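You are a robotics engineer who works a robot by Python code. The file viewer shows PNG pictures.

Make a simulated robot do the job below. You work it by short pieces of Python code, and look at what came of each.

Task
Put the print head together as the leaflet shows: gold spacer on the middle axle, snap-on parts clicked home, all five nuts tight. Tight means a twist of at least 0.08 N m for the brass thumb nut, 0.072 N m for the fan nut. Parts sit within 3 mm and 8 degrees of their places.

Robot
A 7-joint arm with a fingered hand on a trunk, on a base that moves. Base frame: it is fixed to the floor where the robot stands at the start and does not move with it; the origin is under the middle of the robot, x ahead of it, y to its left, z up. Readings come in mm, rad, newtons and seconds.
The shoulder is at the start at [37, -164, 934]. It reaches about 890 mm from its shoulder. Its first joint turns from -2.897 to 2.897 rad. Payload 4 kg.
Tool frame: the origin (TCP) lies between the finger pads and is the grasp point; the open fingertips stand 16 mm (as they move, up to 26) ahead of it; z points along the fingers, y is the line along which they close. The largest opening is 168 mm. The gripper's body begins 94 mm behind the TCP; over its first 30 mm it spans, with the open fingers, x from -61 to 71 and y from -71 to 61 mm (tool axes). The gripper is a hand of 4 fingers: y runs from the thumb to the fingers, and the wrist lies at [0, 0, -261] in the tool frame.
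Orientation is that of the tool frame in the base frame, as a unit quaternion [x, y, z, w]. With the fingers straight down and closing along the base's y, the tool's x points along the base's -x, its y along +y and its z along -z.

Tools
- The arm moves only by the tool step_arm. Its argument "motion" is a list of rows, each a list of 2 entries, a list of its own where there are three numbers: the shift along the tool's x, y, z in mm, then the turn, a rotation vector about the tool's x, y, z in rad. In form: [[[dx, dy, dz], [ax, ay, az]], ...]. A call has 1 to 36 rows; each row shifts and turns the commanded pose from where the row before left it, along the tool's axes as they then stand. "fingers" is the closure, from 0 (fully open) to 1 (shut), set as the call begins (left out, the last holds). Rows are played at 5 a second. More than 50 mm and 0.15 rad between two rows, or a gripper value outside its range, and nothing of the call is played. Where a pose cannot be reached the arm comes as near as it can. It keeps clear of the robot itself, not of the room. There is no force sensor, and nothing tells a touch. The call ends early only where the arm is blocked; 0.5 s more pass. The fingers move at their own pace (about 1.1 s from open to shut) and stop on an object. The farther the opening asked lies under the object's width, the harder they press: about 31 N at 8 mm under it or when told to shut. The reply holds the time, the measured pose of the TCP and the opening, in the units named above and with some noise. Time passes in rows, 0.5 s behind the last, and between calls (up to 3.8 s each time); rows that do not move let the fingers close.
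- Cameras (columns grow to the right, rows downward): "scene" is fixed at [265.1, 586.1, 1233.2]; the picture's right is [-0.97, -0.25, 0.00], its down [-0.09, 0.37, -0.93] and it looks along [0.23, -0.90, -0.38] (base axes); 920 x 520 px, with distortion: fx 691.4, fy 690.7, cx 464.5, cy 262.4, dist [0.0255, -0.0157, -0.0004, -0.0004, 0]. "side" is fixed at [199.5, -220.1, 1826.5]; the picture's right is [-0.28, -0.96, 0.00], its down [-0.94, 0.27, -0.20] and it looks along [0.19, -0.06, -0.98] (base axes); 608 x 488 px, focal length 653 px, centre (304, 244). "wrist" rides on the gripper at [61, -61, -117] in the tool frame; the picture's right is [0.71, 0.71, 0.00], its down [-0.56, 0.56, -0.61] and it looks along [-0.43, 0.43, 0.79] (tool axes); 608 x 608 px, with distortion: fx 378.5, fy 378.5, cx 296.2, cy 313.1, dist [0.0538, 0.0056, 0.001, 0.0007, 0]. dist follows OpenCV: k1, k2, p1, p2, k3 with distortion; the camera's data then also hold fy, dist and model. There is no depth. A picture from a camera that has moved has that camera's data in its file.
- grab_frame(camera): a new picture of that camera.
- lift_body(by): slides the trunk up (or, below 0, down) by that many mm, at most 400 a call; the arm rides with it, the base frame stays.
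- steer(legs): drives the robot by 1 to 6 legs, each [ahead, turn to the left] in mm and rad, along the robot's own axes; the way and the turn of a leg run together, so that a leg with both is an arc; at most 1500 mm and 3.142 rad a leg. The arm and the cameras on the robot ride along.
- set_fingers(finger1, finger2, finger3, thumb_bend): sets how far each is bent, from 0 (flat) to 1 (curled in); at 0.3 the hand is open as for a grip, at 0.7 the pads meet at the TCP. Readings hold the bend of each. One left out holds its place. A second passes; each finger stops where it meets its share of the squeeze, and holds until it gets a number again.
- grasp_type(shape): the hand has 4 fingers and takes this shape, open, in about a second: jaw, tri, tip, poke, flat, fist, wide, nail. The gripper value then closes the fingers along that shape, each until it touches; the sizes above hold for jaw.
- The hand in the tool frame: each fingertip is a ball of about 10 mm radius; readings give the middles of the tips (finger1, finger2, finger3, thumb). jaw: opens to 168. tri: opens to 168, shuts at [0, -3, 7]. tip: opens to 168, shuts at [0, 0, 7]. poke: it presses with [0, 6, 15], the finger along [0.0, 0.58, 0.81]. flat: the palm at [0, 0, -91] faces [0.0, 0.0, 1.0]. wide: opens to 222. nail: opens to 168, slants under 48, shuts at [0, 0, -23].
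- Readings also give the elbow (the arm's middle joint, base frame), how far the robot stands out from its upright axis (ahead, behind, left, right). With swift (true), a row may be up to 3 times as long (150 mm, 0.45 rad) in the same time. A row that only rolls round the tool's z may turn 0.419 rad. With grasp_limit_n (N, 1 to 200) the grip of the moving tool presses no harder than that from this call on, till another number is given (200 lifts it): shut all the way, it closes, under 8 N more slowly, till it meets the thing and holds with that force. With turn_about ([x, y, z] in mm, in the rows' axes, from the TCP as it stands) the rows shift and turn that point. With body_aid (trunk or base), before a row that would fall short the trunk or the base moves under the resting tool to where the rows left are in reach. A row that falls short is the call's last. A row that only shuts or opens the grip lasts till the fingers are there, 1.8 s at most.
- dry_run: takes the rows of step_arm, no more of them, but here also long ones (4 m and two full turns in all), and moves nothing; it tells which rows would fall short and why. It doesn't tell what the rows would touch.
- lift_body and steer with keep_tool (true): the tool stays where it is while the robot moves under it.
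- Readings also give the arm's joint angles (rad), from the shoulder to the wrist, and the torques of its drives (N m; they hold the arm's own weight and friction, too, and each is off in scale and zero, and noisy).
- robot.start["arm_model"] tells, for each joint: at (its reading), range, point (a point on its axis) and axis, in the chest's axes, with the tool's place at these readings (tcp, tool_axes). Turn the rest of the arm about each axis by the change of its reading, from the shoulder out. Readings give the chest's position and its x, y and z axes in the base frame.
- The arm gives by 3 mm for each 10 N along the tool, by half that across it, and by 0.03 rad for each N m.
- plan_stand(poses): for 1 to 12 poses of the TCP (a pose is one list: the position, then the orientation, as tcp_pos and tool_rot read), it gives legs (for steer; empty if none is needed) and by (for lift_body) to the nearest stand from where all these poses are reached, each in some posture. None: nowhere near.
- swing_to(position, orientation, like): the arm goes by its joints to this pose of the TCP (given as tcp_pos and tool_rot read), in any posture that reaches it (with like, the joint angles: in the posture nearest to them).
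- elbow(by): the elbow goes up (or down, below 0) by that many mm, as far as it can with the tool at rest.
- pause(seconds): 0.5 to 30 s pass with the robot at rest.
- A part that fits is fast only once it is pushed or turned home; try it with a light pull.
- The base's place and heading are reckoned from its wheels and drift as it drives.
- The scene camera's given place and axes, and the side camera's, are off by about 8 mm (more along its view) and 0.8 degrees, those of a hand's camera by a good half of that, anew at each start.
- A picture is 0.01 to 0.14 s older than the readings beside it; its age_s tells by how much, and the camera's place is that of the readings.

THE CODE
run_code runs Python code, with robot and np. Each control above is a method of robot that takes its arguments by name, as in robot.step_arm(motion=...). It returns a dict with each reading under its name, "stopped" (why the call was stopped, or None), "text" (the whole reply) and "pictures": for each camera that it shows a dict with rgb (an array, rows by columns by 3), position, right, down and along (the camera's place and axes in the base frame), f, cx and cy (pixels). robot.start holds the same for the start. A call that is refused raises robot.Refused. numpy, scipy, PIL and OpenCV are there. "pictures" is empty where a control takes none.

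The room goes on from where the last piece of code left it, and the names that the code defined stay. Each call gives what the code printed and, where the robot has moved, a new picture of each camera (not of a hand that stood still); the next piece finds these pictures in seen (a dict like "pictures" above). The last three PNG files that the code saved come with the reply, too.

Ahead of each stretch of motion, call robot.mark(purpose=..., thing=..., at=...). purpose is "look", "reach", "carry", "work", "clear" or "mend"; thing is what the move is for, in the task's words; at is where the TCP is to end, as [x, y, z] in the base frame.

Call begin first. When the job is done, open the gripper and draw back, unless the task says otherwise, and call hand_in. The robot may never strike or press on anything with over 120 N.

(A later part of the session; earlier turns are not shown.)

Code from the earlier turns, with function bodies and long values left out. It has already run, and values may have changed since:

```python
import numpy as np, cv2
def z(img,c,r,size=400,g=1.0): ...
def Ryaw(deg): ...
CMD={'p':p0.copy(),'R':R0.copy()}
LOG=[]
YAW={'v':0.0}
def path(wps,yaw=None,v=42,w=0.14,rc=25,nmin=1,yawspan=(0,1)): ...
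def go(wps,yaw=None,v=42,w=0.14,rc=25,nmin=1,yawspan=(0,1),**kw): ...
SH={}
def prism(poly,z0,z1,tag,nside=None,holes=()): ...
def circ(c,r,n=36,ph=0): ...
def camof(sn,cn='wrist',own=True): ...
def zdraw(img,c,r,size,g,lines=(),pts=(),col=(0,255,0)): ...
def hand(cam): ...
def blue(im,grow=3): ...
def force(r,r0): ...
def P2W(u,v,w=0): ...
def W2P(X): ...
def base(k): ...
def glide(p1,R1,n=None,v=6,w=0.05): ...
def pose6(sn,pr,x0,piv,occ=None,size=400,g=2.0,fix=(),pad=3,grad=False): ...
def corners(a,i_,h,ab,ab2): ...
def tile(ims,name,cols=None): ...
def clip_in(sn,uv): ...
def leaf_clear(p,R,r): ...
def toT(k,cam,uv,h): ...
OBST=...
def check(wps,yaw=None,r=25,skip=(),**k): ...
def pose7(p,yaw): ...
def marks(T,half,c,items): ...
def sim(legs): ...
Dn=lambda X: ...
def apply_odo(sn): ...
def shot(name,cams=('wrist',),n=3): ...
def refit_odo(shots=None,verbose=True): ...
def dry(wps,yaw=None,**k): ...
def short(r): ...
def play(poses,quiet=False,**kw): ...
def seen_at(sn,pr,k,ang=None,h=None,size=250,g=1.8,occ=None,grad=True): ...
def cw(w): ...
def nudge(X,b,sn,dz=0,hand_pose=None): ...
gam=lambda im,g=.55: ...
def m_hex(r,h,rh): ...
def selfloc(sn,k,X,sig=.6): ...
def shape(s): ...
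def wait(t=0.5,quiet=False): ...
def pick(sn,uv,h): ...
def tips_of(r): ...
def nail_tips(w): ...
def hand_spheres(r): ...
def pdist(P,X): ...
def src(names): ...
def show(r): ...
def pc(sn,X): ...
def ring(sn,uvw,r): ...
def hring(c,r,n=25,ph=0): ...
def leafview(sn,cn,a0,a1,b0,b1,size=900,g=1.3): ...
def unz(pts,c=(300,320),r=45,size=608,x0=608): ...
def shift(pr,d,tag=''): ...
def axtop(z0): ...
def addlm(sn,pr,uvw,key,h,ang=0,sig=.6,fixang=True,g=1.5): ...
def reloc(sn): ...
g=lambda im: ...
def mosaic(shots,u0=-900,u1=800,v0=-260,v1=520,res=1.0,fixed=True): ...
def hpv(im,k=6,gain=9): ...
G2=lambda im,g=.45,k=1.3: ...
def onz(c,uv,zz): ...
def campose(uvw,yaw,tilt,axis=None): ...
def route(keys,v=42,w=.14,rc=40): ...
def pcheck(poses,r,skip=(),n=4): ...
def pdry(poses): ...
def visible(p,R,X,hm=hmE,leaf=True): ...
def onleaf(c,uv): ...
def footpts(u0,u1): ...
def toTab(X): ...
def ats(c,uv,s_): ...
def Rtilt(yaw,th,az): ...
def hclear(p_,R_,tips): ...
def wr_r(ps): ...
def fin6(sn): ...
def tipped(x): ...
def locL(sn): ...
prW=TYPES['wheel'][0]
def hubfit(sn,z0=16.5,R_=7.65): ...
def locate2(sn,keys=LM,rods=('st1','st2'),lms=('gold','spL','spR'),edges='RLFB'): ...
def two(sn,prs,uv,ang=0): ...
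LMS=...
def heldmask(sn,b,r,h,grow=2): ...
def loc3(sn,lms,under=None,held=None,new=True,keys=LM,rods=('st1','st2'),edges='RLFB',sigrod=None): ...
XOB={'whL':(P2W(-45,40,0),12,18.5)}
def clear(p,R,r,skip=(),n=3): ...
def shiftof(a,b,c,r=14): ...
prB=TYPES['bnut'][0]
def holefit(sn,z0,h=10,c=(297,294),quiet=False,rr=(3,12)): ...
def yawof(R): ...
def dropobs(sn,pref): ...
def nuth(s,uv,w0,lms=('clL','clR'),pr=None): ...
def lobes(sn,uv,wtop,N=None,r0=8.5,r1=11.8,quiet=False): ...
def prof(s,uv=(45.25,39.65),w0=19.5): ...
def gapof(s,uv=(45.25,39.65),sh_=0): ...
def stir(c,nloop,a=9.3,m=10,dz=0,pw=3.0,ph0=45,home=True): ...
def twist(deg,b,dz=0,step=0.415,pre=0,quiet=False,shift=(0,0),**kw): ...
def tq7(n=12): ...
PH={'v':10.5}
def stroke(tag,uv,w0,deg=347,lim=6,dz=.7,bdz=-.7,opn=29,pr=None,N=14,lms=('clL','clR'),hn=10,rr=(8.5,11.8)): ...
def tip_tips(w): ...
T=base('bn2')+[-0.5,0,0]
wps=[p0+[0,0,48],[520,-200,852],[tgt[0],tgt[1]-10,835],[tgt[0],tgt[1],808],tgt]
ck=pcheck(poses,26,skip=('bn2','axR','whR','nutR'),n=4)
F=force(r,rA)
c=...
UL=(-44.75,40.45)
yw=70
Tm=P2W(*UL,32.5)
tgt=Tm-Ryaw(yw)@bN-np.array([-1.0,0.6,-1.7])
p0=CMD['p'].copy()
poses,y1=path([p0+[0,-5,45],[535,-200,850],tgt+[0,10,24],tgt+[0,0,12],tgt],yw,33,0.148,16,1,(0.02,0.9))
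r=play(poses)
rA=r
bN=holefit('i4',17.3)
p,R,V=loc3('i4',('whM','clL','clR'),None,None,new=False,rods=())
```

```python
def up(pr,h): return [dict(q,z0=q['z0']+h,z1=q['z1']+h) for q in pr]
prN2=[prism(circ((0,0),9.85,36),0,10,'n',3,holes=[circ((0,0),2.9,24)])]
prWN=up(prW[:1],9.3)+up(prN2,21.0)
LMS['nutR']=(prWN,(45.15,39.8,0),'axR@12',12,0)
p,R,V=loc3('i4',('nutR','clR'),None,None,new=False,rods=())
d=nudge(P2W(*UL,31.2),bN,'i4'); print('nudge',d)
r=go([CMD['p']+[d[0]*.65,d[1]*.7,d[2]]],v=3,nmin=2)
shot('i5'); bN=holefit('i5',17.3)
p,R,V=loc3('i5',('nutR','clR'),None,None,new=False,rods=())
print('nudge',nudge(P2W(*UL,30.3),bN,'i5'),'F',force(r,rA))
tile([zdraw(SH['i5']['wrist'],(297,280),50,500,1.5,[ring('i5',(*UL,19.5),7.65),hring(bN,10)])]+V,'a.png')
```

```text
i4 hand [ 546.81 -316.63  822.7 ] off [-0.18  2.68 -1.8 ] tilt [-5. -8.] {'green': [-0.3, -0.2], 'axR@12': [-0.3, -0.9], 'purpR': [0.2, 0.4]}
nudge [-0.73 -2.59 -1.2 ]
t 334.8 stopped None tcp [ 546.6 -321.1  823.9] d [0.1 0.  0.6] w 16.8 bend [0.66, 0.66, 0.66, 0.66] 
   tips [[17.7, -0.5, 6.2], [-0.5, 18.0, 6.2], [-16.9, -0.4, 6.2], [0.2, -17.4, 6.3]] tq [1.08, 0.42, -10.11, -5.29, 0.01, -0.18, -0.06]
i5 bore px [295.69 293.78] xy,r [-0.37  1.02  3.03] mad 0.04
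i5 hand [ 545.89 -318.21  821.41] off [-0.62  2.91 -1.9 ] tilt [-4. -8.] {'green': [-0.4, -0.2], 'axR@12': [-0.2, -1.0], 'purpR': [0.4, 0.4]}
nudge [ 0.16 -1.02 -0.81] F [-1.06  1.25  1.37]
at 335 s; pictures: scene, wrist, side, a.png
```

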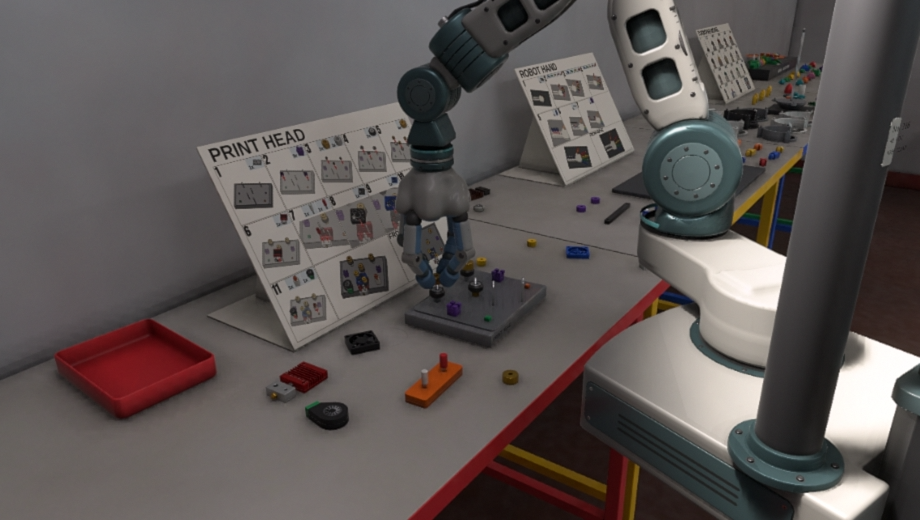

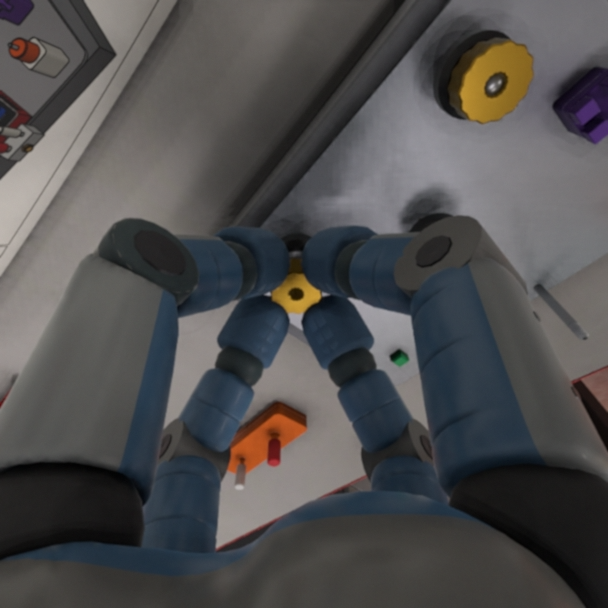

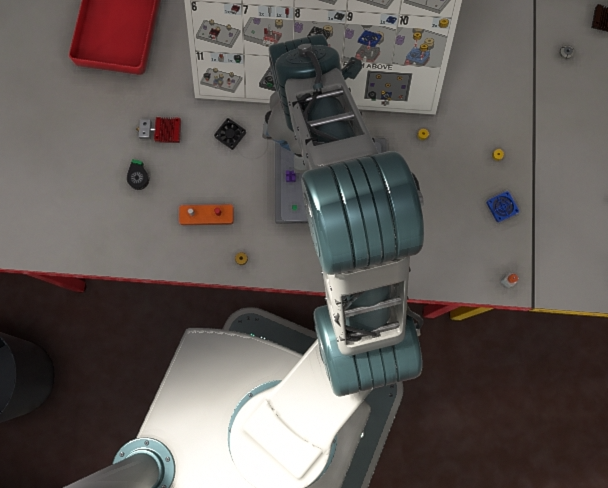

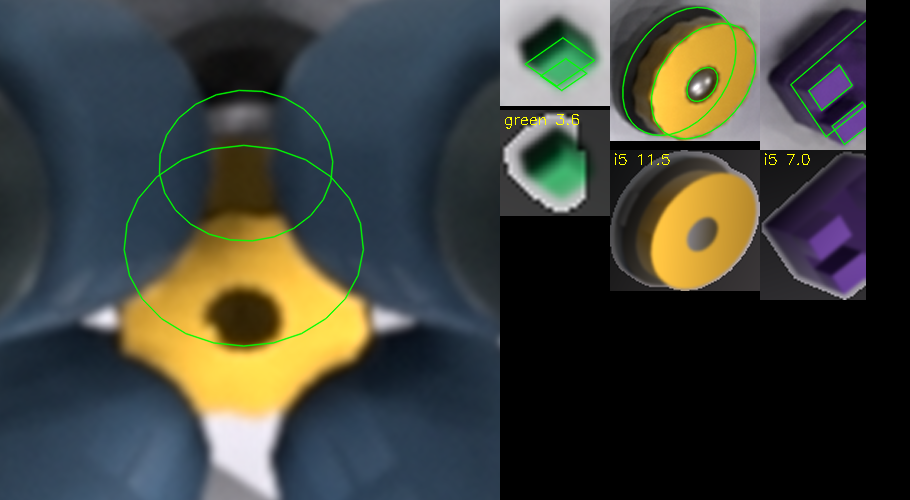

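```python
c=CMD['p']+[0.15,-0.6,0]; Rr=Ryaw(yw)
r=play([(c,Rr),(c+[0,0,-1],Rr),(c+[0,0,-2.5],Rr),(c+[0,0,-4],Rr)])
shot('i6'); bN=holefit('i6',17.3)
p,R,V=loc3('i6',('nutR','clR'),None,None,new=False,rods=())
print('base',W2P(p+R@bN),'F',force(r,rA))
tile([z(SH['i6']['wrist'],(297,280),50,400,1.5)],'a.png')
```

```text
t 335.8 stopped None tcp [ 545.6 -321.7  819.5] d [-1.1  0.   0.2] w 16.9 bend [0.66, 0.66, 0.66, 0.66] 
   tips [[16.8, -0.5, 5.9], [-0.5, 18.0, 6.2], [-16.9, -0.4, 6.2], [0.2, -17.4, 6.3]] tq [1.28, 0.41, -10.27, -5.19, 0.25, -0.5, -0.02]
i6 bore px [295.64 294.17] xy,r [-0.52  1.14  3.09] mad 0.04
i6 hand [ 545.89 -319.14  817.66] off [-0.78  2.58 -1.64] tilt [-7. -6.] {'green': [-0.5, -0.2], 'axR@12': [-0.1, -0.9], 'purpR': [0.3, 0.5]}
base [-44.96  40.1   27.36] F [-1.29  1.7   1.45]
at 336 s; pictures: scene, wrist, side, a.png
```

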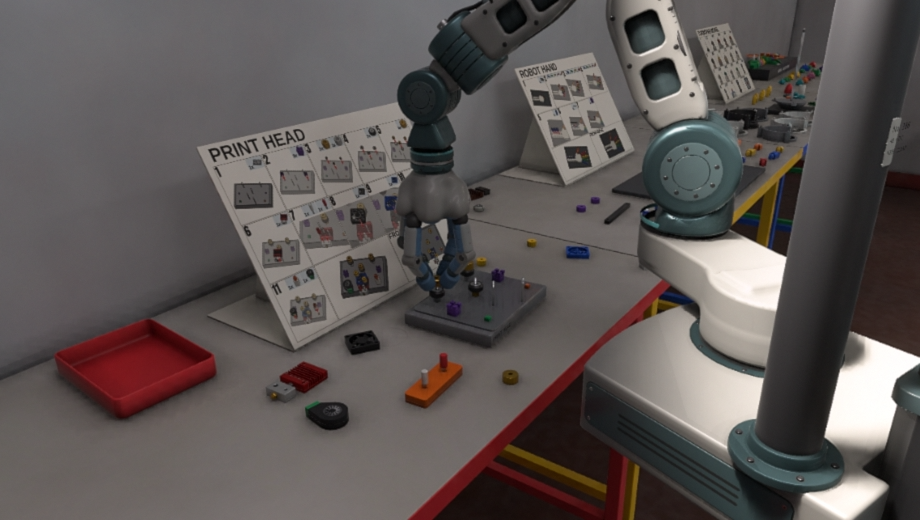

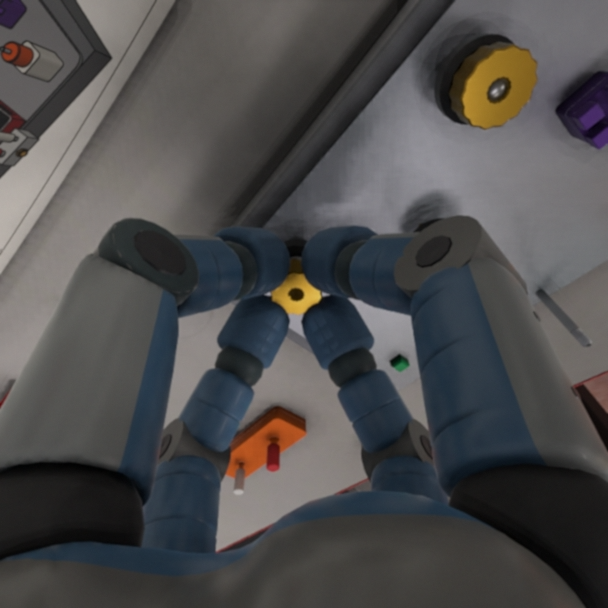

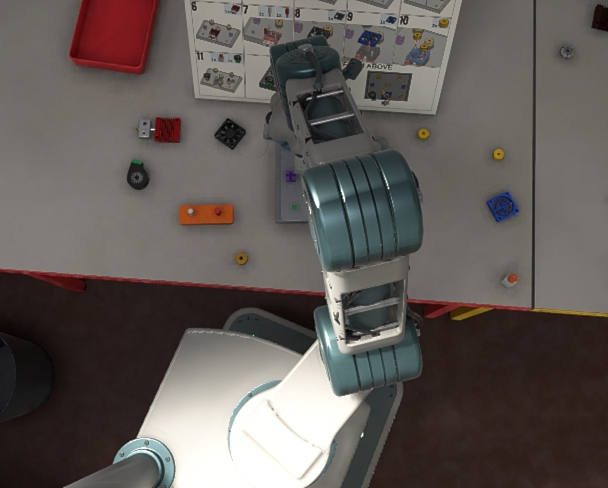

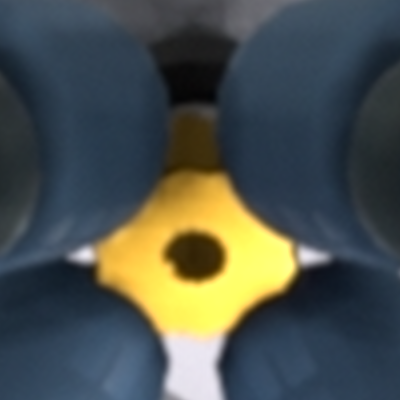

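```python
c=CMD['p']+[0.0,0.3,0]
r=play([(c+[0,0,-1.5],Rr),(c+[0,0,-3.8],Rr),(c+[0,0,-5.5],Rr)]); F=force(r,rA)
shot('i7'); bN=holefit('i7',17.0); p,R,V=loc3('i7',('nutR','clR'),None,None,new=False,rods=()); wb=W2P(p+R@bN); print('base',wb,'F',F)
if wb[2]<26:
    robot.mark(purpose='work',thing='brass thumb nut',at=[545,-319,808])
    bT=np.array([-0.4,1.0,0]); PH['v']=lobes('i7',UL,wb[2]+10.5,N=14)
    r=twist(347,bT,dz=0.8)
    r=twist(-347,bT,dz=3.0,pre=1,fingers=cw(29),grasp_limit_n=30); shot('i8')
    w_,p,R=nuth('i8',UL,24,('nutR','clR')); PH['v']=lobes('i8',UL,w_+10,N=14); print('axle in hand',(P2W(*UL,w_+8)-p)@R)
    tile([z(SH[s]['wrist'],(297,285),40,400,1.6) for s in ('i7','i8')],'a.png')
```

```text
t 336.9 stopped None tcp [ 543.9 -322.   814.7] d [-2.8 -0.6  0.9] w 16.8 bend [0.67, 0.66, 0.66, 0.66] 
   tips [[16.8, -0.5, 5.9], [-0.5, 18.0, 6.2], [-16.8, 0.1, 6.9], [0.1, -16.0, 5.9]] tq [0.92, 0.66, -9.54, -5.26, 0.55, -1.05, -0.03]
i7 bore px [296.2  296.03] xy,r [-0.85  1.79  3.06] mad 0.05
i7 hand [ 545.39 -318.84  813.23] off [-1.27  2.58 -0.57] tilt [-6. -7.] {'green': [-0.5, -0.1], 'axR@12': [0.0, -0.8]}
base [-45.49  38.94  23.23] F [-3.45  2.18  5.07]
i7 lobes 14 amp 0.12 phase 1.1 r,du,dv [ 9.72 -0.41 -0.97] n 132
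t 340.6 yaw -277 q7 2.859 d [-1.9  1.2  1.2] w 16.8 tq7 0.01
t 345.1 yaw 70 q7 -2.848 d [-1.3 -0.4 -0.2] w 30.0 tq7 0.01
i8 hand [ 546.09 -319.55  807.58] off [-0.58  1.87 -2.42] tilt [-4. -6.] {'green': [-1.4, -0.2], 'axR@12': [-0.4, -1.0]}
i8 wrist uvw [-44.75  40.45  24.32] yaw/tilt [0. 0. 0.] sd [0.12] rms 17.9
i8 lobes 14 amp 0.15 phase 13.5 r,du,dv [ 9.99  0.4  -0.46] n 180
axle in hand [-0.52  1.17  2.26]
at 345 s; pictures: scene, wrist, side, a.png
```

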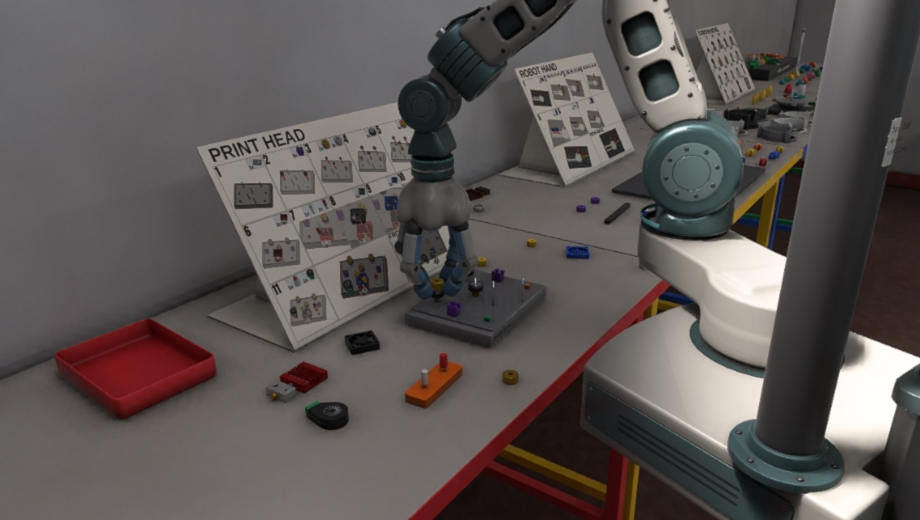

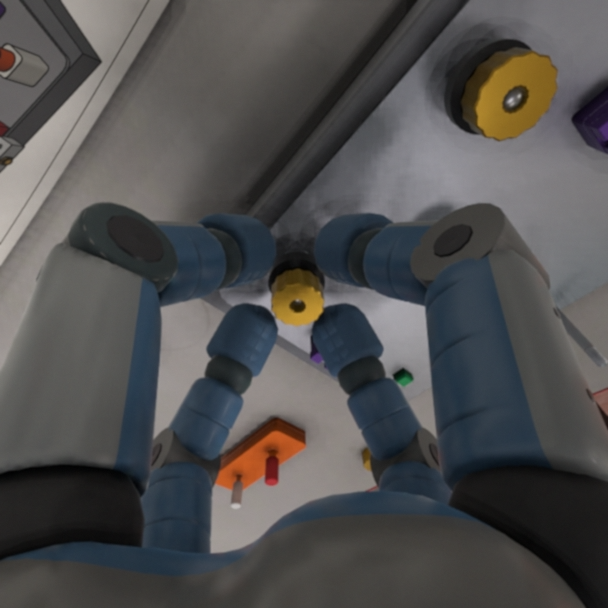

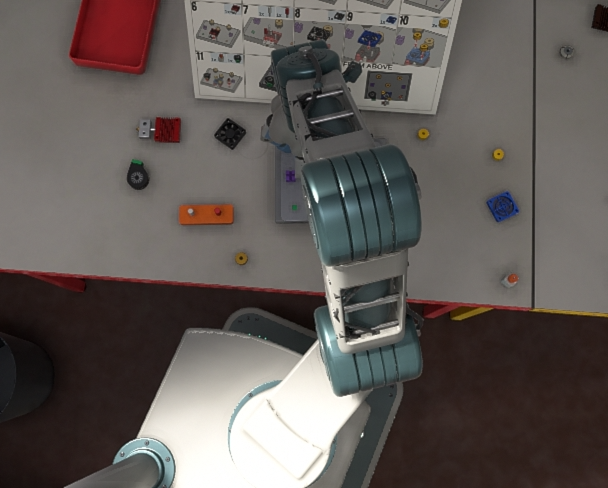

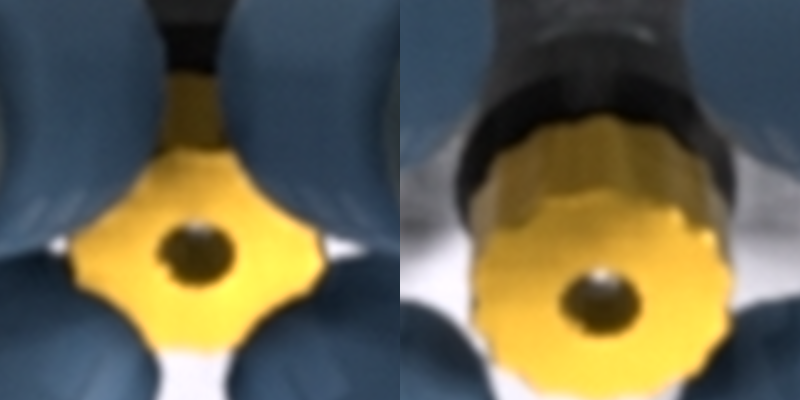

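```python
bT=np.array([-0.5,0.9,0])
for i in range(3):
    w1,T=stroke('i%d'%(9+i),UL,w_-.75,lms=('nutR',),bdz=-.7)
    if w1 is None or w_-w1<0.3: break
    w_=w1
else:
    r=twist(347,bT,dz=.7,pre=1,fingers=1.0,grasp_limit_n=12); T=[r['joint torques'][6]]+[wait(.5,True)['joint torques'][6] for _ in range(1)]; print(T); shot('i12')
last=list(SH)[-1]; tile([z(SH[s]['wrist'],(297,285),40,400,1.6) for s in ('i11',last)],'a.png')
```

```text
t 350.5 yaw -277 q7 2.855 d [-1.3 -0.1  0.3] w 15.2 tq7 -0.02
t 355.0 yaw 70 q7 -2.845 d [-1.8 -0.6 -0. ] w 28.1 tq7 -0.03
   i9 nut base 23.67 lobe lag -1.4 axle in hand [-0.73  0.76  3.18]
t 359.5 yaw -277 q7 2.869 d [-1.1 -0.5  0.1] w 14.7 tq7 -0.03
t 364.4 yaw 70 q7 -2.841 d [-1.5 -0.5  0.2] w 28.2 tq7 0.03
   i10 nut base 22.91 lobe lag -1.5 axle in hand [-0.42  1.06  4.03]
t 368.7 yaw -277 q7 2.864 d [-0.4 -0.5 -1.5] w 17.8 tq7 0.03
t 373.2 yaw 70 q7 -2.845 d [-2.2 -1.2 -1.6] w 27.3 tq7 0.04
   i11 nut base 21.85 lobe lag 8.8 axle in hand [-0.45  1.95  4.05]
t 377.9 yaw -277 q7 2.875 d [ 0.7 -0.8 -0.5] w 14.8 tq7 0.28
[0.28, 0.22]
at 378 s; pictures: scene, wrist, side, a.png
```

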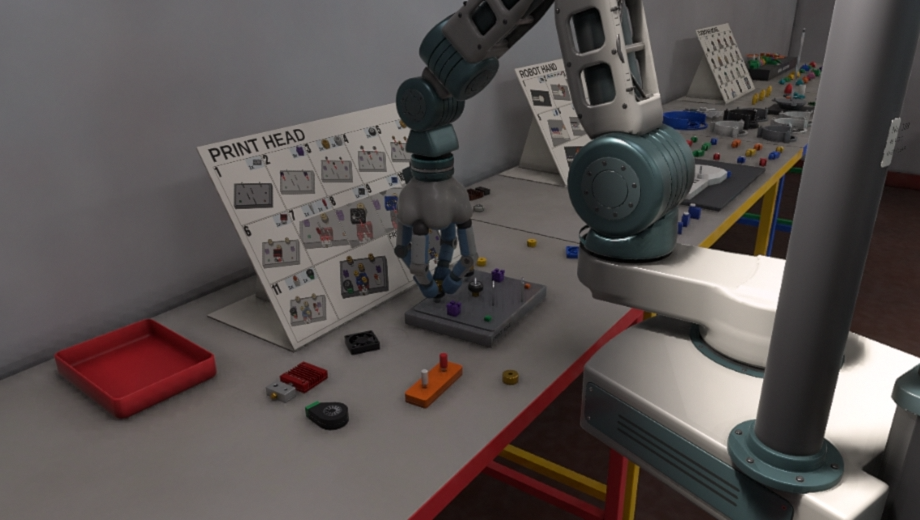

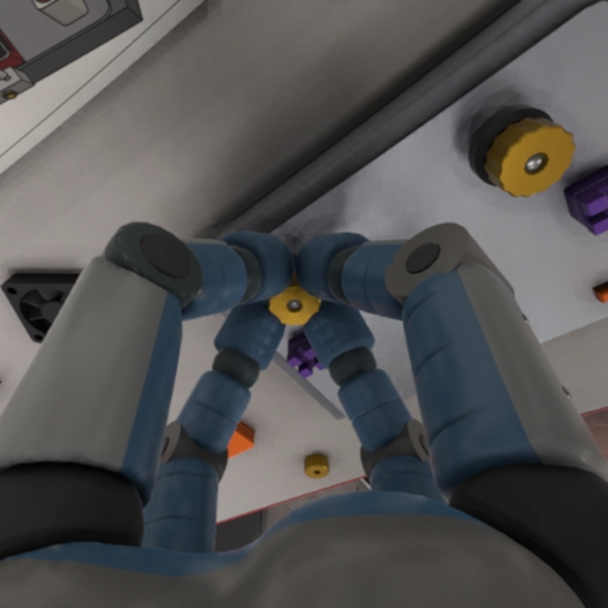

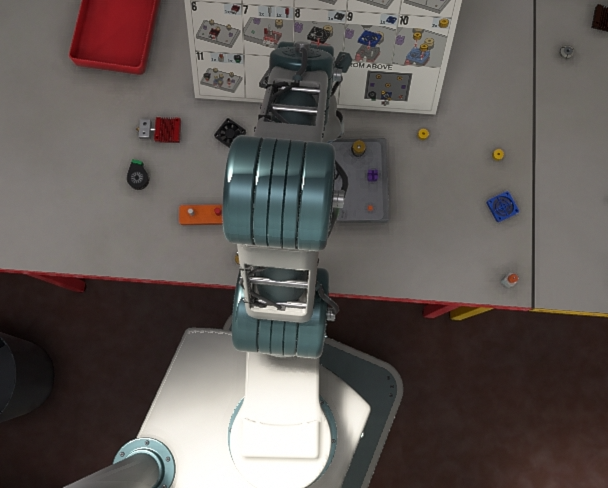

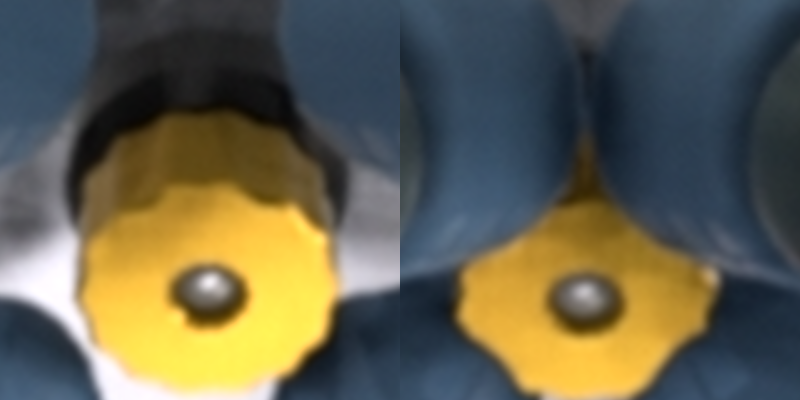

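```python
XOB['nutL']=(P2W(-45,40,0),10.2,31); LMS['nutL']=(prWN,(-44.65,40.2,0),'axL@12',12,0)
T=base('bn1'); yw=-120; p0=CMD['p'].copy()
tgt=np.array([T[0]-0.3,T[1]-1.0,780.0])
robot.mark(purpose='clear',thing='brass thumb nut',at=[545,-319,850])
r=play([(p0,CMD['R'])]+[(p0+[0,0,h],CMD['R']) for h in (10,30)],fingers=cw(31),grasp_limit_n=30)
poses,y1=path([p0+[0,0,48],[470,-235,850],[tgt[0],tgt[1],822]],yw,42,0.148,25,1,(0,1)); ck=pcheck(poses,26,skip=('bn1','axL','whL','nutL'),n=4); print(len(poses),ck)
print([clear(poses[-1][0],Ryaw(yw),rr,(),2) for rr in (26,60,94)],clear(poses[-1][0],Ryaw(yw),tip_tips(168),(),2))
if ck[0][0]>5:
    robot.mark(purpose='reach',thing='brass thumb nut',at=[float(v) for v in tgt.round(0)])
    r=play(poses); YAW['v']=yw
    shape('tip')
    poses,_=path([tgt],yw,20,.14); print(pcheck(poses,tip_tips(32),skip=('bn1',))); pdry(poses)
```

```text
t 380.1 stopped None tcp [ 546.4 -320.9  838.6] d [-0.4  0.3 -0.7] w 31.0 bend [0.62, 0.63, 0.62, 0.63] 
   tips [[26.0, -0.4, 7.4], [0.6, 24.8, 6.6], [-25.5, 0.6, 7.4], [-0.7, -24.7, 7.1]] tq [0.88, 0.11, -7.89, -5.36, 0.03, -0.04, -0.03]
21 [(33.8, 'st1'), (35.6, 'axM'), (35.6, 'purpL'), (38.1, 'whM')]
[[(47.4, 'bn1'), (56.1, 'holder')], [(49.0, 'jig'), (51.0, 'red')], [(45.0, 'jig'), (49.0, 'plate')]] [(45.1, 'jig'), (49.0, 'plate')]
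t 384.7 stopped None tcp [ 402.8 -170.5  820.9] d [-1.4 -1.4 -1.1] w 31.0 bend [0.62, 0.63, 0.62, 0.63] 
   tips [[26.0, -0.4, 7.4], [0.6, 24.8, 6.6], [-25.5, 0.6, 7.4], [-0.7, -24.7, 7.1]] tq [0.62, 0.5, -5.0, -5.1, -0.08, -0.01, -0.06]
t 385.6 stopped None tcp [ 403.2 -170.5  821. ] d [-1.  -1.4 -1. ] w 166.3 bend [0.12, 0.31, 0.12, 0.31] 
   tips [[116.4, 0.2, -5.8], [-0.4, 92.6, 7.7], [-115.8, 0.7, -4.8], [1.0, -92.6, 6.9]] tq [0.6, -0.01, -5.23, -4.72, 0.0, -0.07, -0.01]
[(28.8, 'holder'), (41.7, 'jig'), (44.3, 'red'), (460.0, 'wall')]
at 386 s; pictures: scene, wrist, side
```

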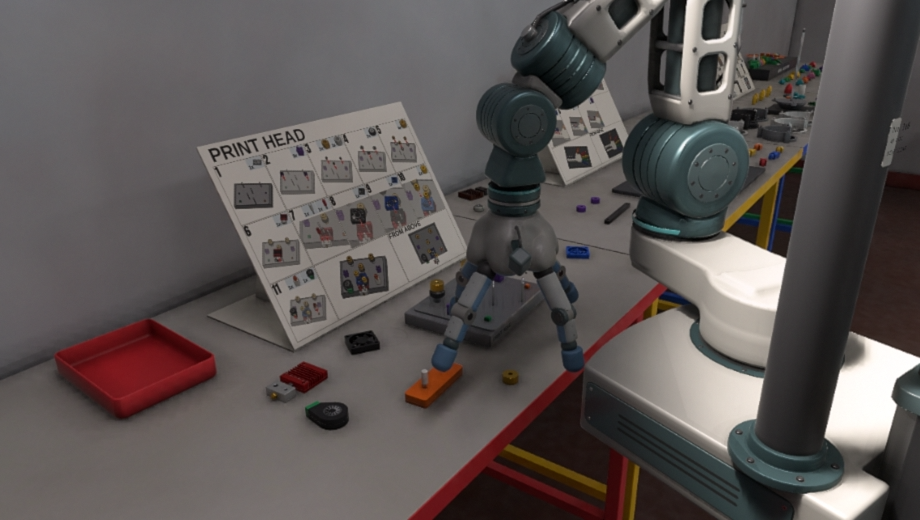

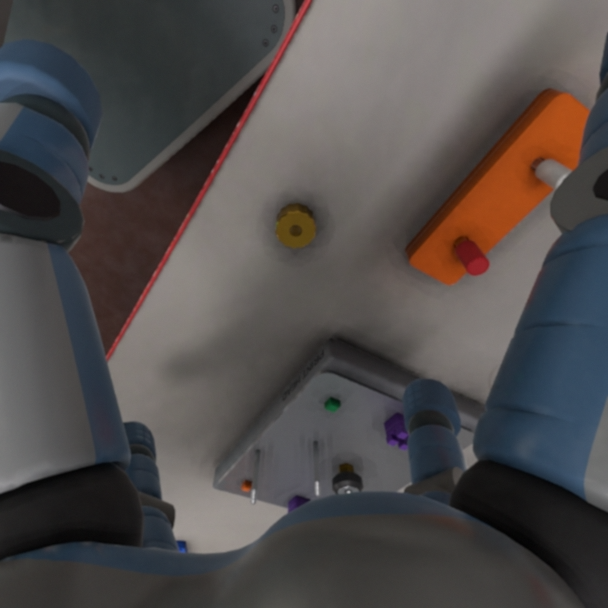

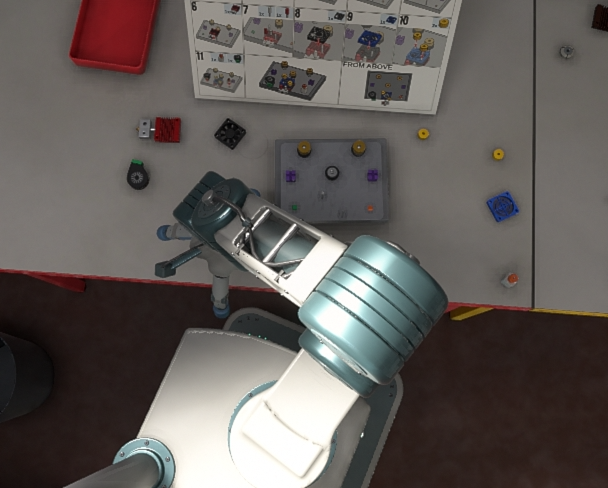

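```python
shot('j1'); X,_,V=seen_at('j1',prB,'bn1',occ=blue(SH['j1']['wrist'],1))
d=nudge(X,[-0.3,0.7,(hand(camof('j1'))[0][2]-X[2])],'j1'); print(d)
tgt=CMD['p']+[d[0]*.8,d[1]*.8,0]; tgt[2]=778
poses,_=path([tgt],yw,9,.14); print(len(poses))
r=play(poses,fingers=cw(32)); rA=r
shot('j2'); X,_,V=seen_at('j2',prB,'bn1',occ=blue(SH['j2']['wrist'],1)); tile([V],'a.png')
```

```text
j1 bn1 at [ 403.94 -167.89  748.47] moved [-0.58  0.25] yaw None in hand [ 0.49  0.15 71.24] rms 3.3
[-0.08  0.96 -0.01]
7
t 386.9 stopped None tcp [ 403.5 -169.1  801.9] d [-0.7 -0.7 23.9] w 84.6 bend [0.04, 0.49, 0.05, 0.51] 
   tips [[123.6, 0.1, -12.2], [-0.1, 53.6, 7.5], [-123.2, -0.8, -13.3], [0.4, -48.5, 7.3]] tq [0.81, -0.28, -6.07, -4.03, 0.05, -0.1, 0.01]
time_s: 386.9
tcp_pos: [403.5, -169.1, 801.9]
tool_rot: [0.867, 0.498, -0.004, 0.003]
grip_width: 84.6
shape: tip
bend: [0.04, 0.49, 0.05, 0.51]
fingertips: [[123.6, 0.1, -12.2], [-0.1, 53.6, 7.5], [-123.2, -0.8, -13.3], [0.4, -48.5, 7.3]]
joint angles: [0.227, -1.522, -0.031, 2.555, 0.005, 0.623, 1.134]
joint torques: [0.81, -0.28, -6.07, -4.03, 0.05, -0.1, 0.01]
elbow: [242.9, -276.3, 1276.5]
ou
Traceback (most recent call last):
  File "code225", line 5, in <module>
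    r=play(poses,fingers=cw(32)); rA=r
  File "code59", line 12, in play
    if short(r): raise RuntimeError('move fell short')
                 ^^^^^^^^^^^^^^^^^^^^^^^^^^^^^^^^^^^^^
RuntimeError: move fell short
at 387 s; pictures: scene, wrist, side
```

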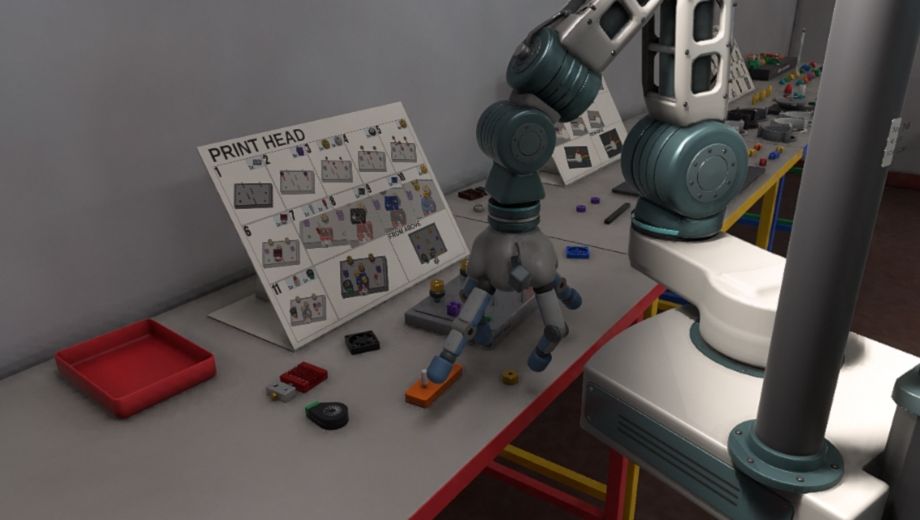

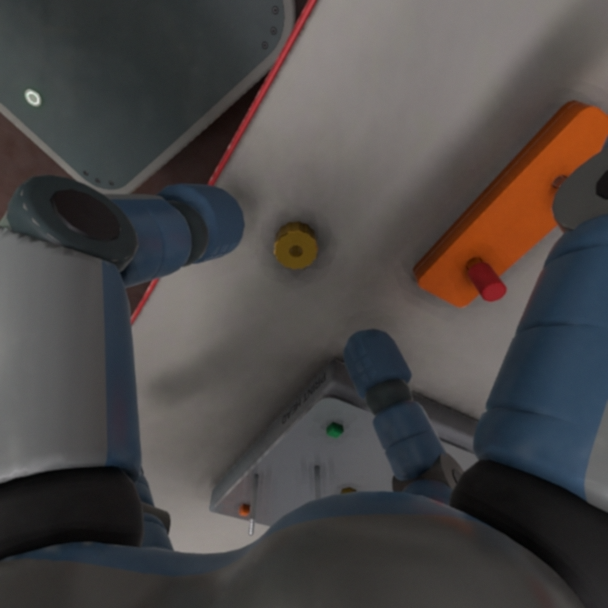

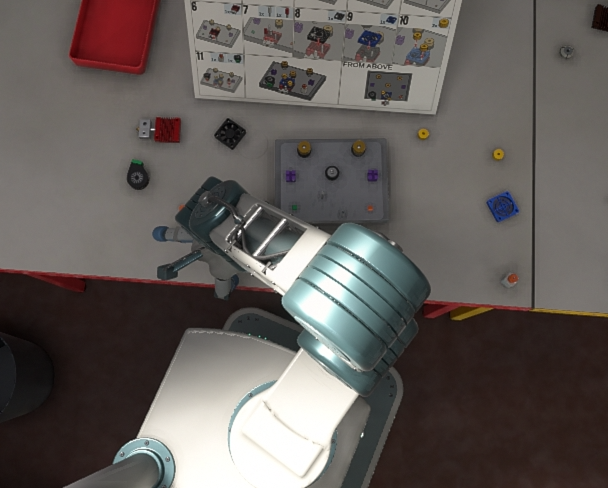

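```python
print(LOG[-1]['r']['text'][400:1600])
q=robot.dry_run(motion=[[[0,0,36],[0,0,0]]]); print(q['text'][:900])
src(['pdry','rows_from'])
```

```text
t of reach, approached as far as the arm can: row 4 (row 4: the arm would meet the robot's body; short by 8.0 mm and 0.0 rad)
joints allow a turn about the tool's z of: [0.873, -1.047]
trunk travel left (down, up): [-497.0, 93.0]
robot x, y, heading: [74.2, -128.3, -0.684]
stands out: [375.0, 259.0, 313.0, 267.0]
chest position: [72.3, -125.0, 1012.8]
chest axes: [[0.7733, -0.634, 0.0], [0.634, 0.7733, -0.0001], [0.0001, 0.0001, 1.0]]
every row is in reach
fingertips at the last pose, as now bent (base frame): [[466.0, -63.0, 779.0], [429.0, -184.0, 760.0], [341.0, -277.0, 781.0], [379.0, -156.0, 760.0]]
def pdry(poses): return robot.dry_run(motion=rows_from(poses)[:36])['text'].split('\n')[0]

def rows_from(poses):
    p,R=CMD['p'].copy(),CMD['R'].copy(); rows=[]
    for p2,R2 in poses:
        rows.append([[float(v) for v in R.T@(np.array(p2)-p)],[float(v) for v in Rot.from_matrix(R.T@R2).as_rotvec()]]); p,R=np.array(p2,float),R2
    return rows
at 388 s; pictures: scene, wrist, side
```

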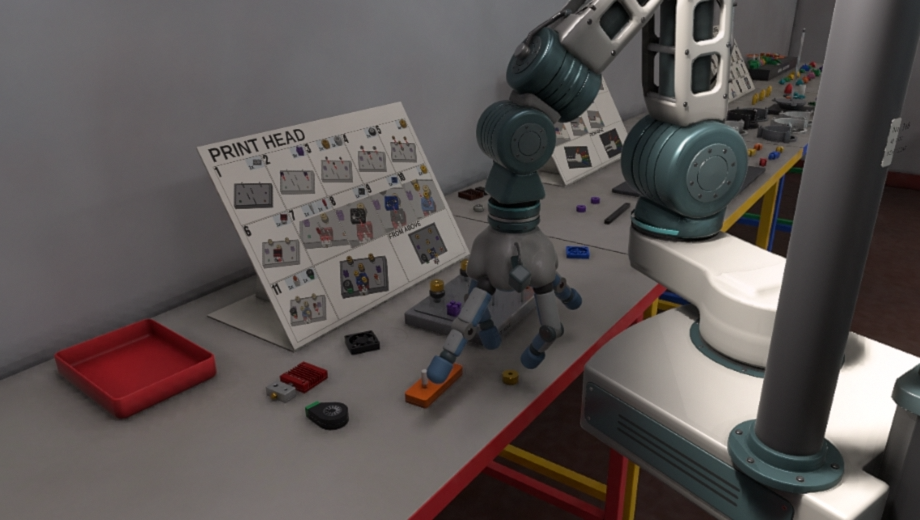

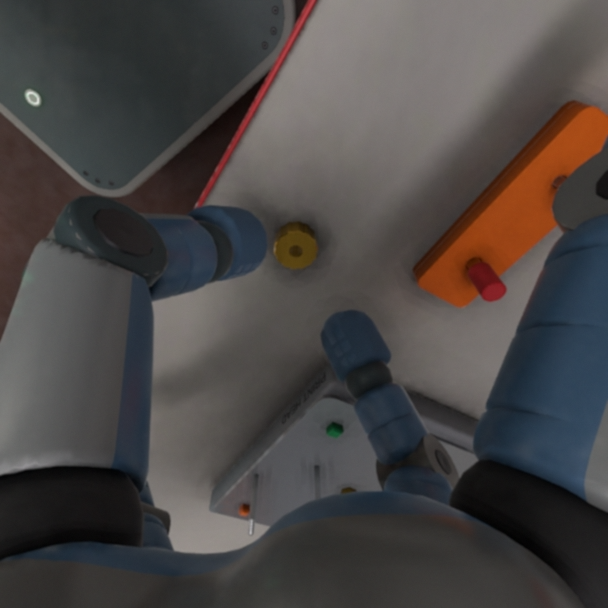

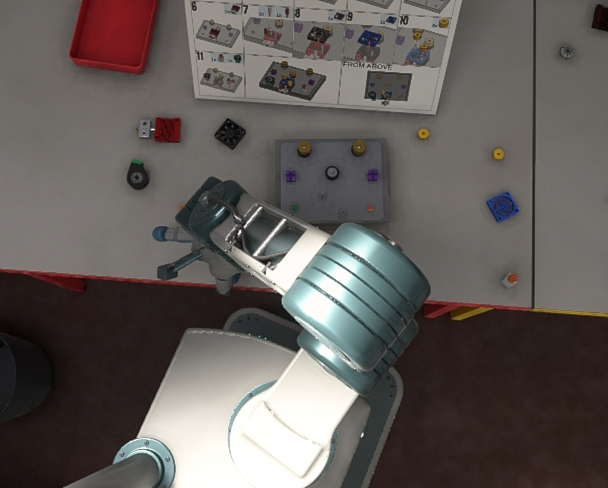

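```python
print([p[0].round(1) for p in poses[:5]])
CMD['p']=poses[3][0]+[0,0,8.0]; print(CMD['p']); LOG[-1]['cmd']=(CMD['p'].copy(),CMD['R'].copy())
poses,_=path([tgt],yw,9,.14)
r=play(poses); rA=r
shot('j2'); X,_,V=seen_at('j2',prB,'bn1',occ=blue(SH['j2']['wrist'],1)); tile([V],'a.png')
```

```text
[array([ 404.2, -169.1,  818.6]), array([ 404.2, -169. ,  811.8]), array([ 404.2, -168.8,  803.4]), array([ 404.2, -168.7,  794.9]), array([ 404.2, -168.5,  786.5])]
[ 404.18 -168.67  802.92]
t 389.0 stopped None tcp [ 404.  -169.2  777.4] d [-0.2 -0.8 -0.6] w 31.6 bend [0.04, 0.63, 0.04, 0.62] 
   tips [[123.6, 0.1, -12.2], [0.0, 25.0, 6.6], [-123.2, -0.8, -13.3], [-0.2, -25.6, 6.8]] tq [1.14, 0.55, -7.5, -3.49, -0.07, -0.1, -0.06]
j2 bn1 at [ 403.65 -168.19  748.47] moved [-0.87 -0.05] yaw None in hand [-1.33  0.63 28.61] rms 4.1
at 389 s; pictures: scene, wrist, side, a.png
```

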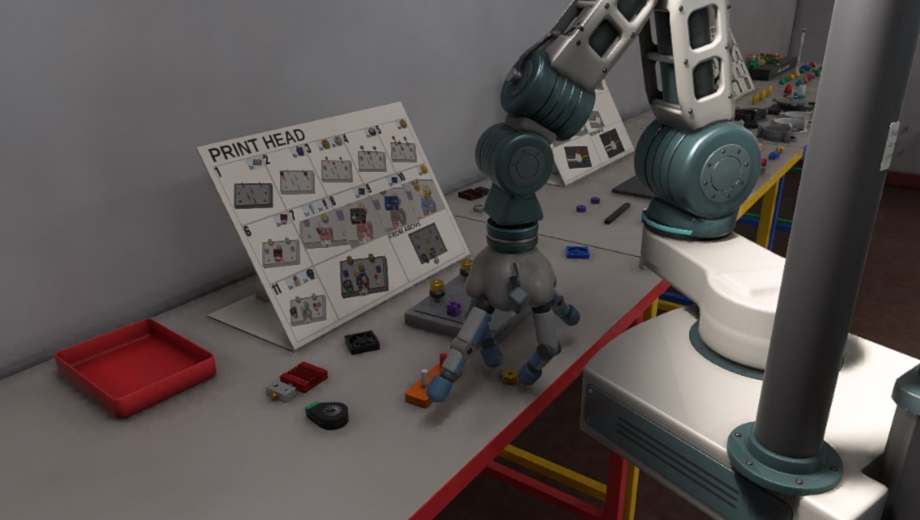

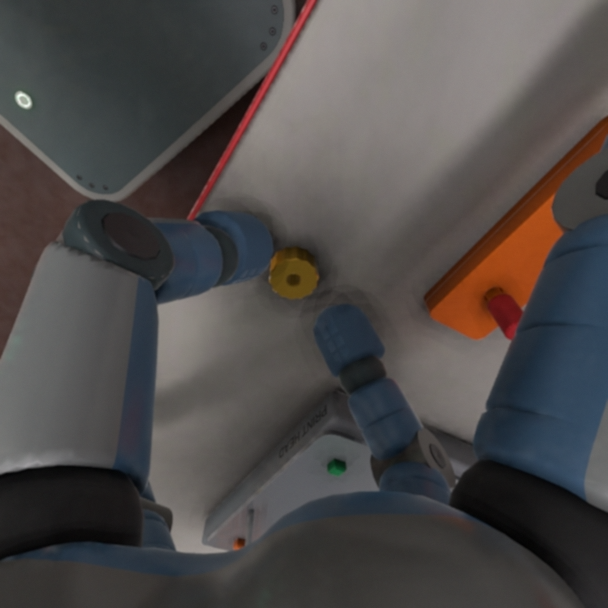

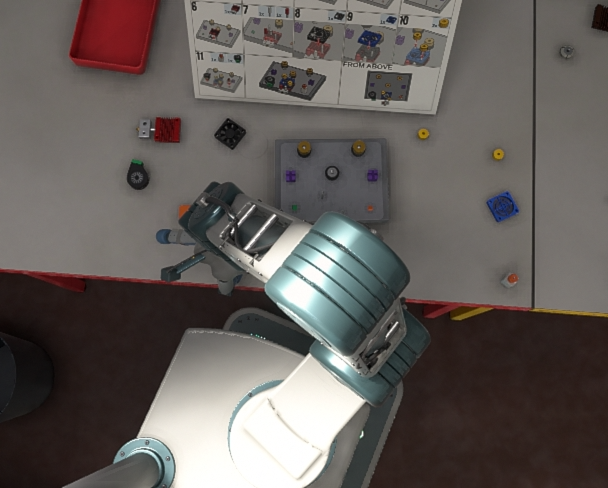

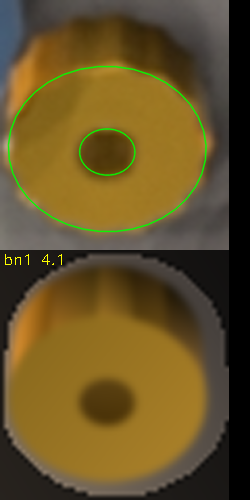

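```python
d=nudge(X,[-0.35,0.6,28.61],'j2'); print(d)
c=CMD['p']+[0.8*d[0],0.8*d[1],-(28.61-15.3)]
r=go([c],v=8,nmin=3); F=force(r,rA); print('F',F)
shot('j3'); X2,_,V=seen_at('j3',prB,'bn1',occ=blue(SH['j3']['wrist'],1)); p,R=hand(camof('j3')); bb=(X2-p)@R
if abs(bb[0]+.35)<1.0 and bb[2]<18.6:
    c=c+[0,0,min(3,max(0,F[2]/3.5))]
    r=play([(c,Ryaw(yw))]*2,fingers=1.0,grasp_limit_n=5)
    robot.mark(purpose='carry',thing='brass thumb nut',at=[494,-351,815])
    r=go([c+[0,0,20]],v=6,nmin=3)
    shot('j4'); bN=holefit('j4',17.3)
    tile([z(SH[s]['wrist'],(297,290),50,400,1.3) for s in ('j3','j4')],'a.png')
```

```text
[-0.47 -0.86  0.01]
t 389.9 stopped None tcp [ 403.7 -169.5  768.4] d [-0.1 -0.4  3.7] w 31.8 bend [0.04, 0.63, 0.04, 0.62] 
   tips [[123.6, 0.1, -12.2], [0.0, 25.0, 6.6], [-123.2, -0.8, -13.3], [-0.2, -25.1, 5.9]] tq [0.6, -0.46, -6.19, -2.28, -0.12, 0.28, -0.07]
F [ 2.02 -1.15  3.92]
j3 bn1 at [ 403.14 -168.52  748.47] moved [-1.38 -0.38] yaw None in hand [-1.59  0.77 17.74] rms 4.2
at 390 s; pictures: scene, wrist, side
```

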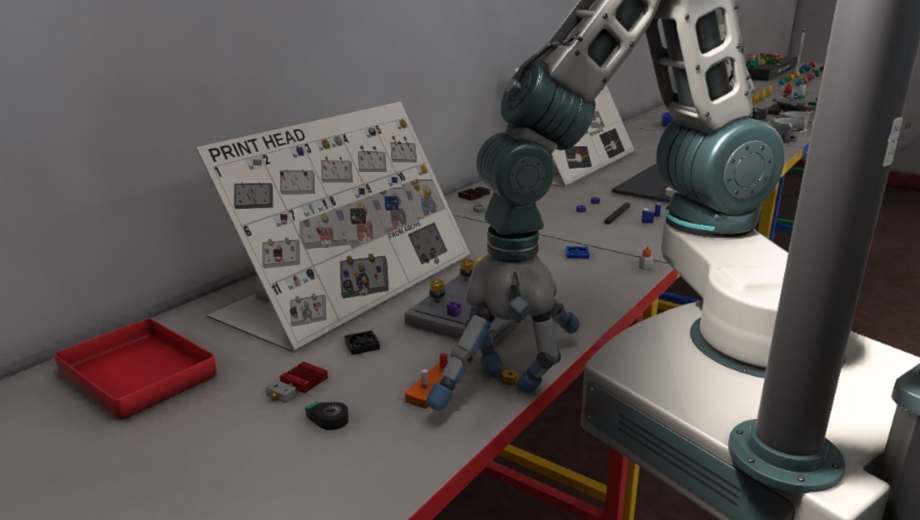

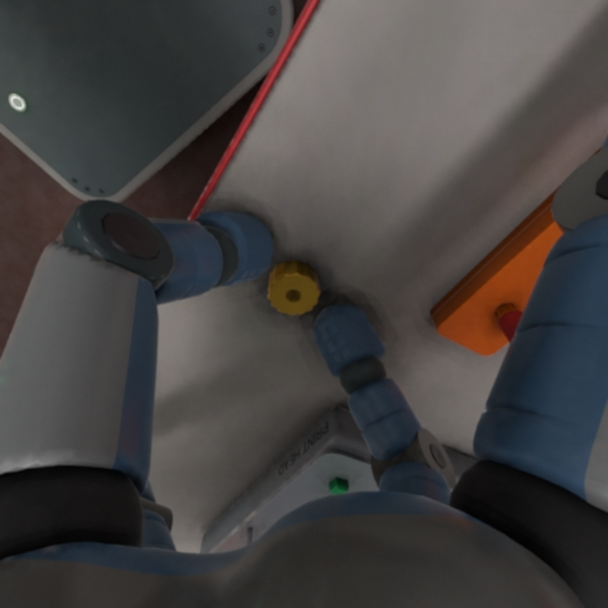

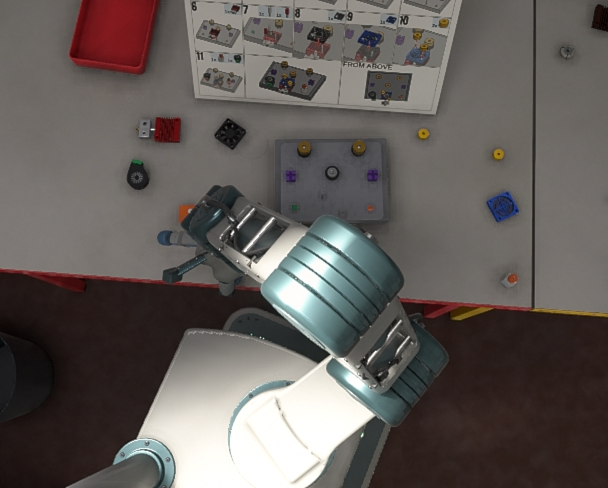

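```python
c=CMD['p']+[-0.5,-0.87,1.5]
r=play([(c,Ryaw(yw))]); shot('j3b'); X2,_,V=seen_at('j3b',prB,'bn1',occ=blue(SH['j3b']['wrist'],1)); p,R=hand(camof('j3b')); bb=(X2-p)@R
if abs(bb[0]+.35)<1.0 and bb[2]<18.8:
    r=play([(c,Ryaw(yw))]*2,fingers=1.0,grasp_limit_n=5)
    robot.mark(purpose='carry',thing='brass thumb nut',at=[494,-351,815])
    r=go([c+[0,0,20]],v=6,nmin=3)
    shot('j4'); bN=holefit('j4',17.3)
    tile([z(SH[s]['wrist'],(297,290),50,400,1.3) for s in ('j3b','j4')],'a.png')
```

```text
t 390.3 stopped None tcp [ 403.7 -169.6  768.5] d [0.4 0.3 2.3] w 31.9 bend [0.04, 0.63, 0.04, 0.62] 
   tips [[123.6, 0.1, -12.2], [0.0, 25.0, 6.6], [-123.2, -0.8, -13.3], [-0.2, -25.1, 5.9]] tq [1.16, 0.24, -7.61, -2.46, 0.05, 0.28, -0.04]
j3b bn1 at [ 403.07 -168.53  748.47] moved [-1.45 -0.39] yaw None in hand [-1.52  0.67 17.72] rms 4.6
at 390 s; pictures: scene, wrist, side
```

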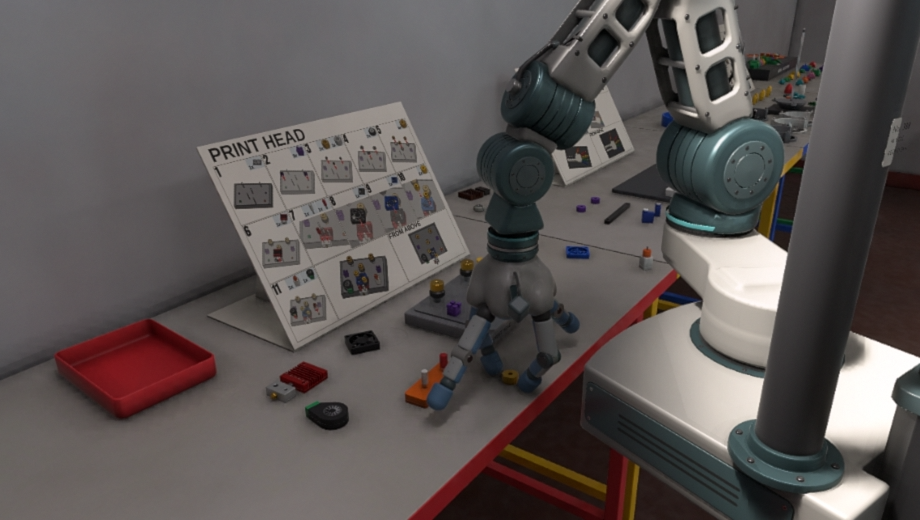

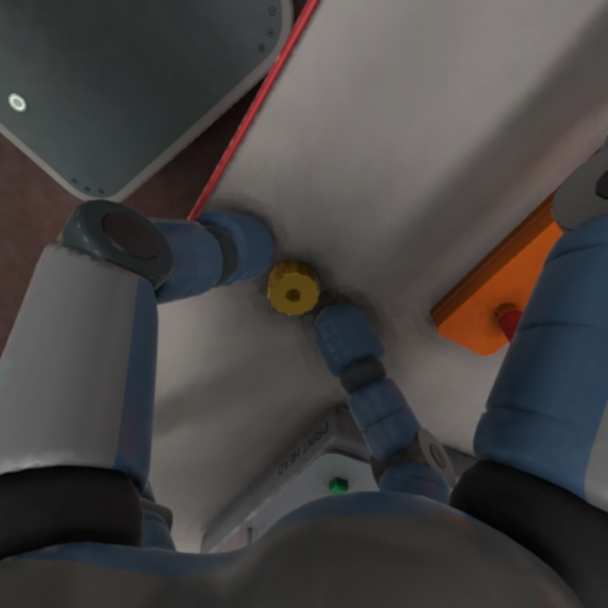

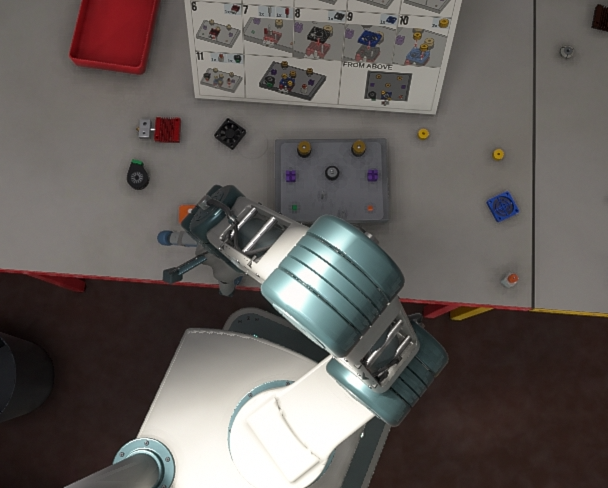

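```python
c=CMD['p']+[0,0,0.5]
r=play([(c,Ryaw(yw))]*2,fingers=1.0,grasp_limit_n=5)
robot.mark(purpose='carry',thing='brass thumb nut',at=[494,-351,815])
r=go([c+[0,0,20]],v=6,nmin=3)
shot('j4'); bN=holefit('j4',17.3)
tile([z(SH[s]['wrist'],(297,290),50,400,1.3) for s in ('j3b','j4')],'a.png')
```

```text
t 391.2 stopped None tcp [ 402.5 -170.   767.4] d [-0.8 -0.1  0.7] w 16.3 bend [0.04, 0.66, 0.04, 0.66] 
   tips [[123.6, 0.1, -12.2], [-0.1, 18.6, 7.1], [-123.2, -0.8, -13.3], [-0.4, -16.3, 6.6]] tq [0.53, -0.04, -8.08, -3.53, 0.12, -0.03, 0.0]
t 392.9 stopped None tcp [ 403.2 -170.8  786.5] d [-0.1 -0.9 -0.2] w 18.1 bend [0.21, 0.66, 0.21, 0.66] 
   tips [[105.6, 0.3, 1.1], [0.3, 17.6, 5.9], [-106.3, 0.5, 0.9], [-0.4, -16.2, 6.1]] tq [0.49, 0.11, -7.9, -4.25, 0.01, -0.07, -0.01]
j4 bore px [295.63 293.33] xy,r [-0.23  0.85  2.84] mad 0.10
at 393 s; pictures: scene, wrist, side, a.png
```

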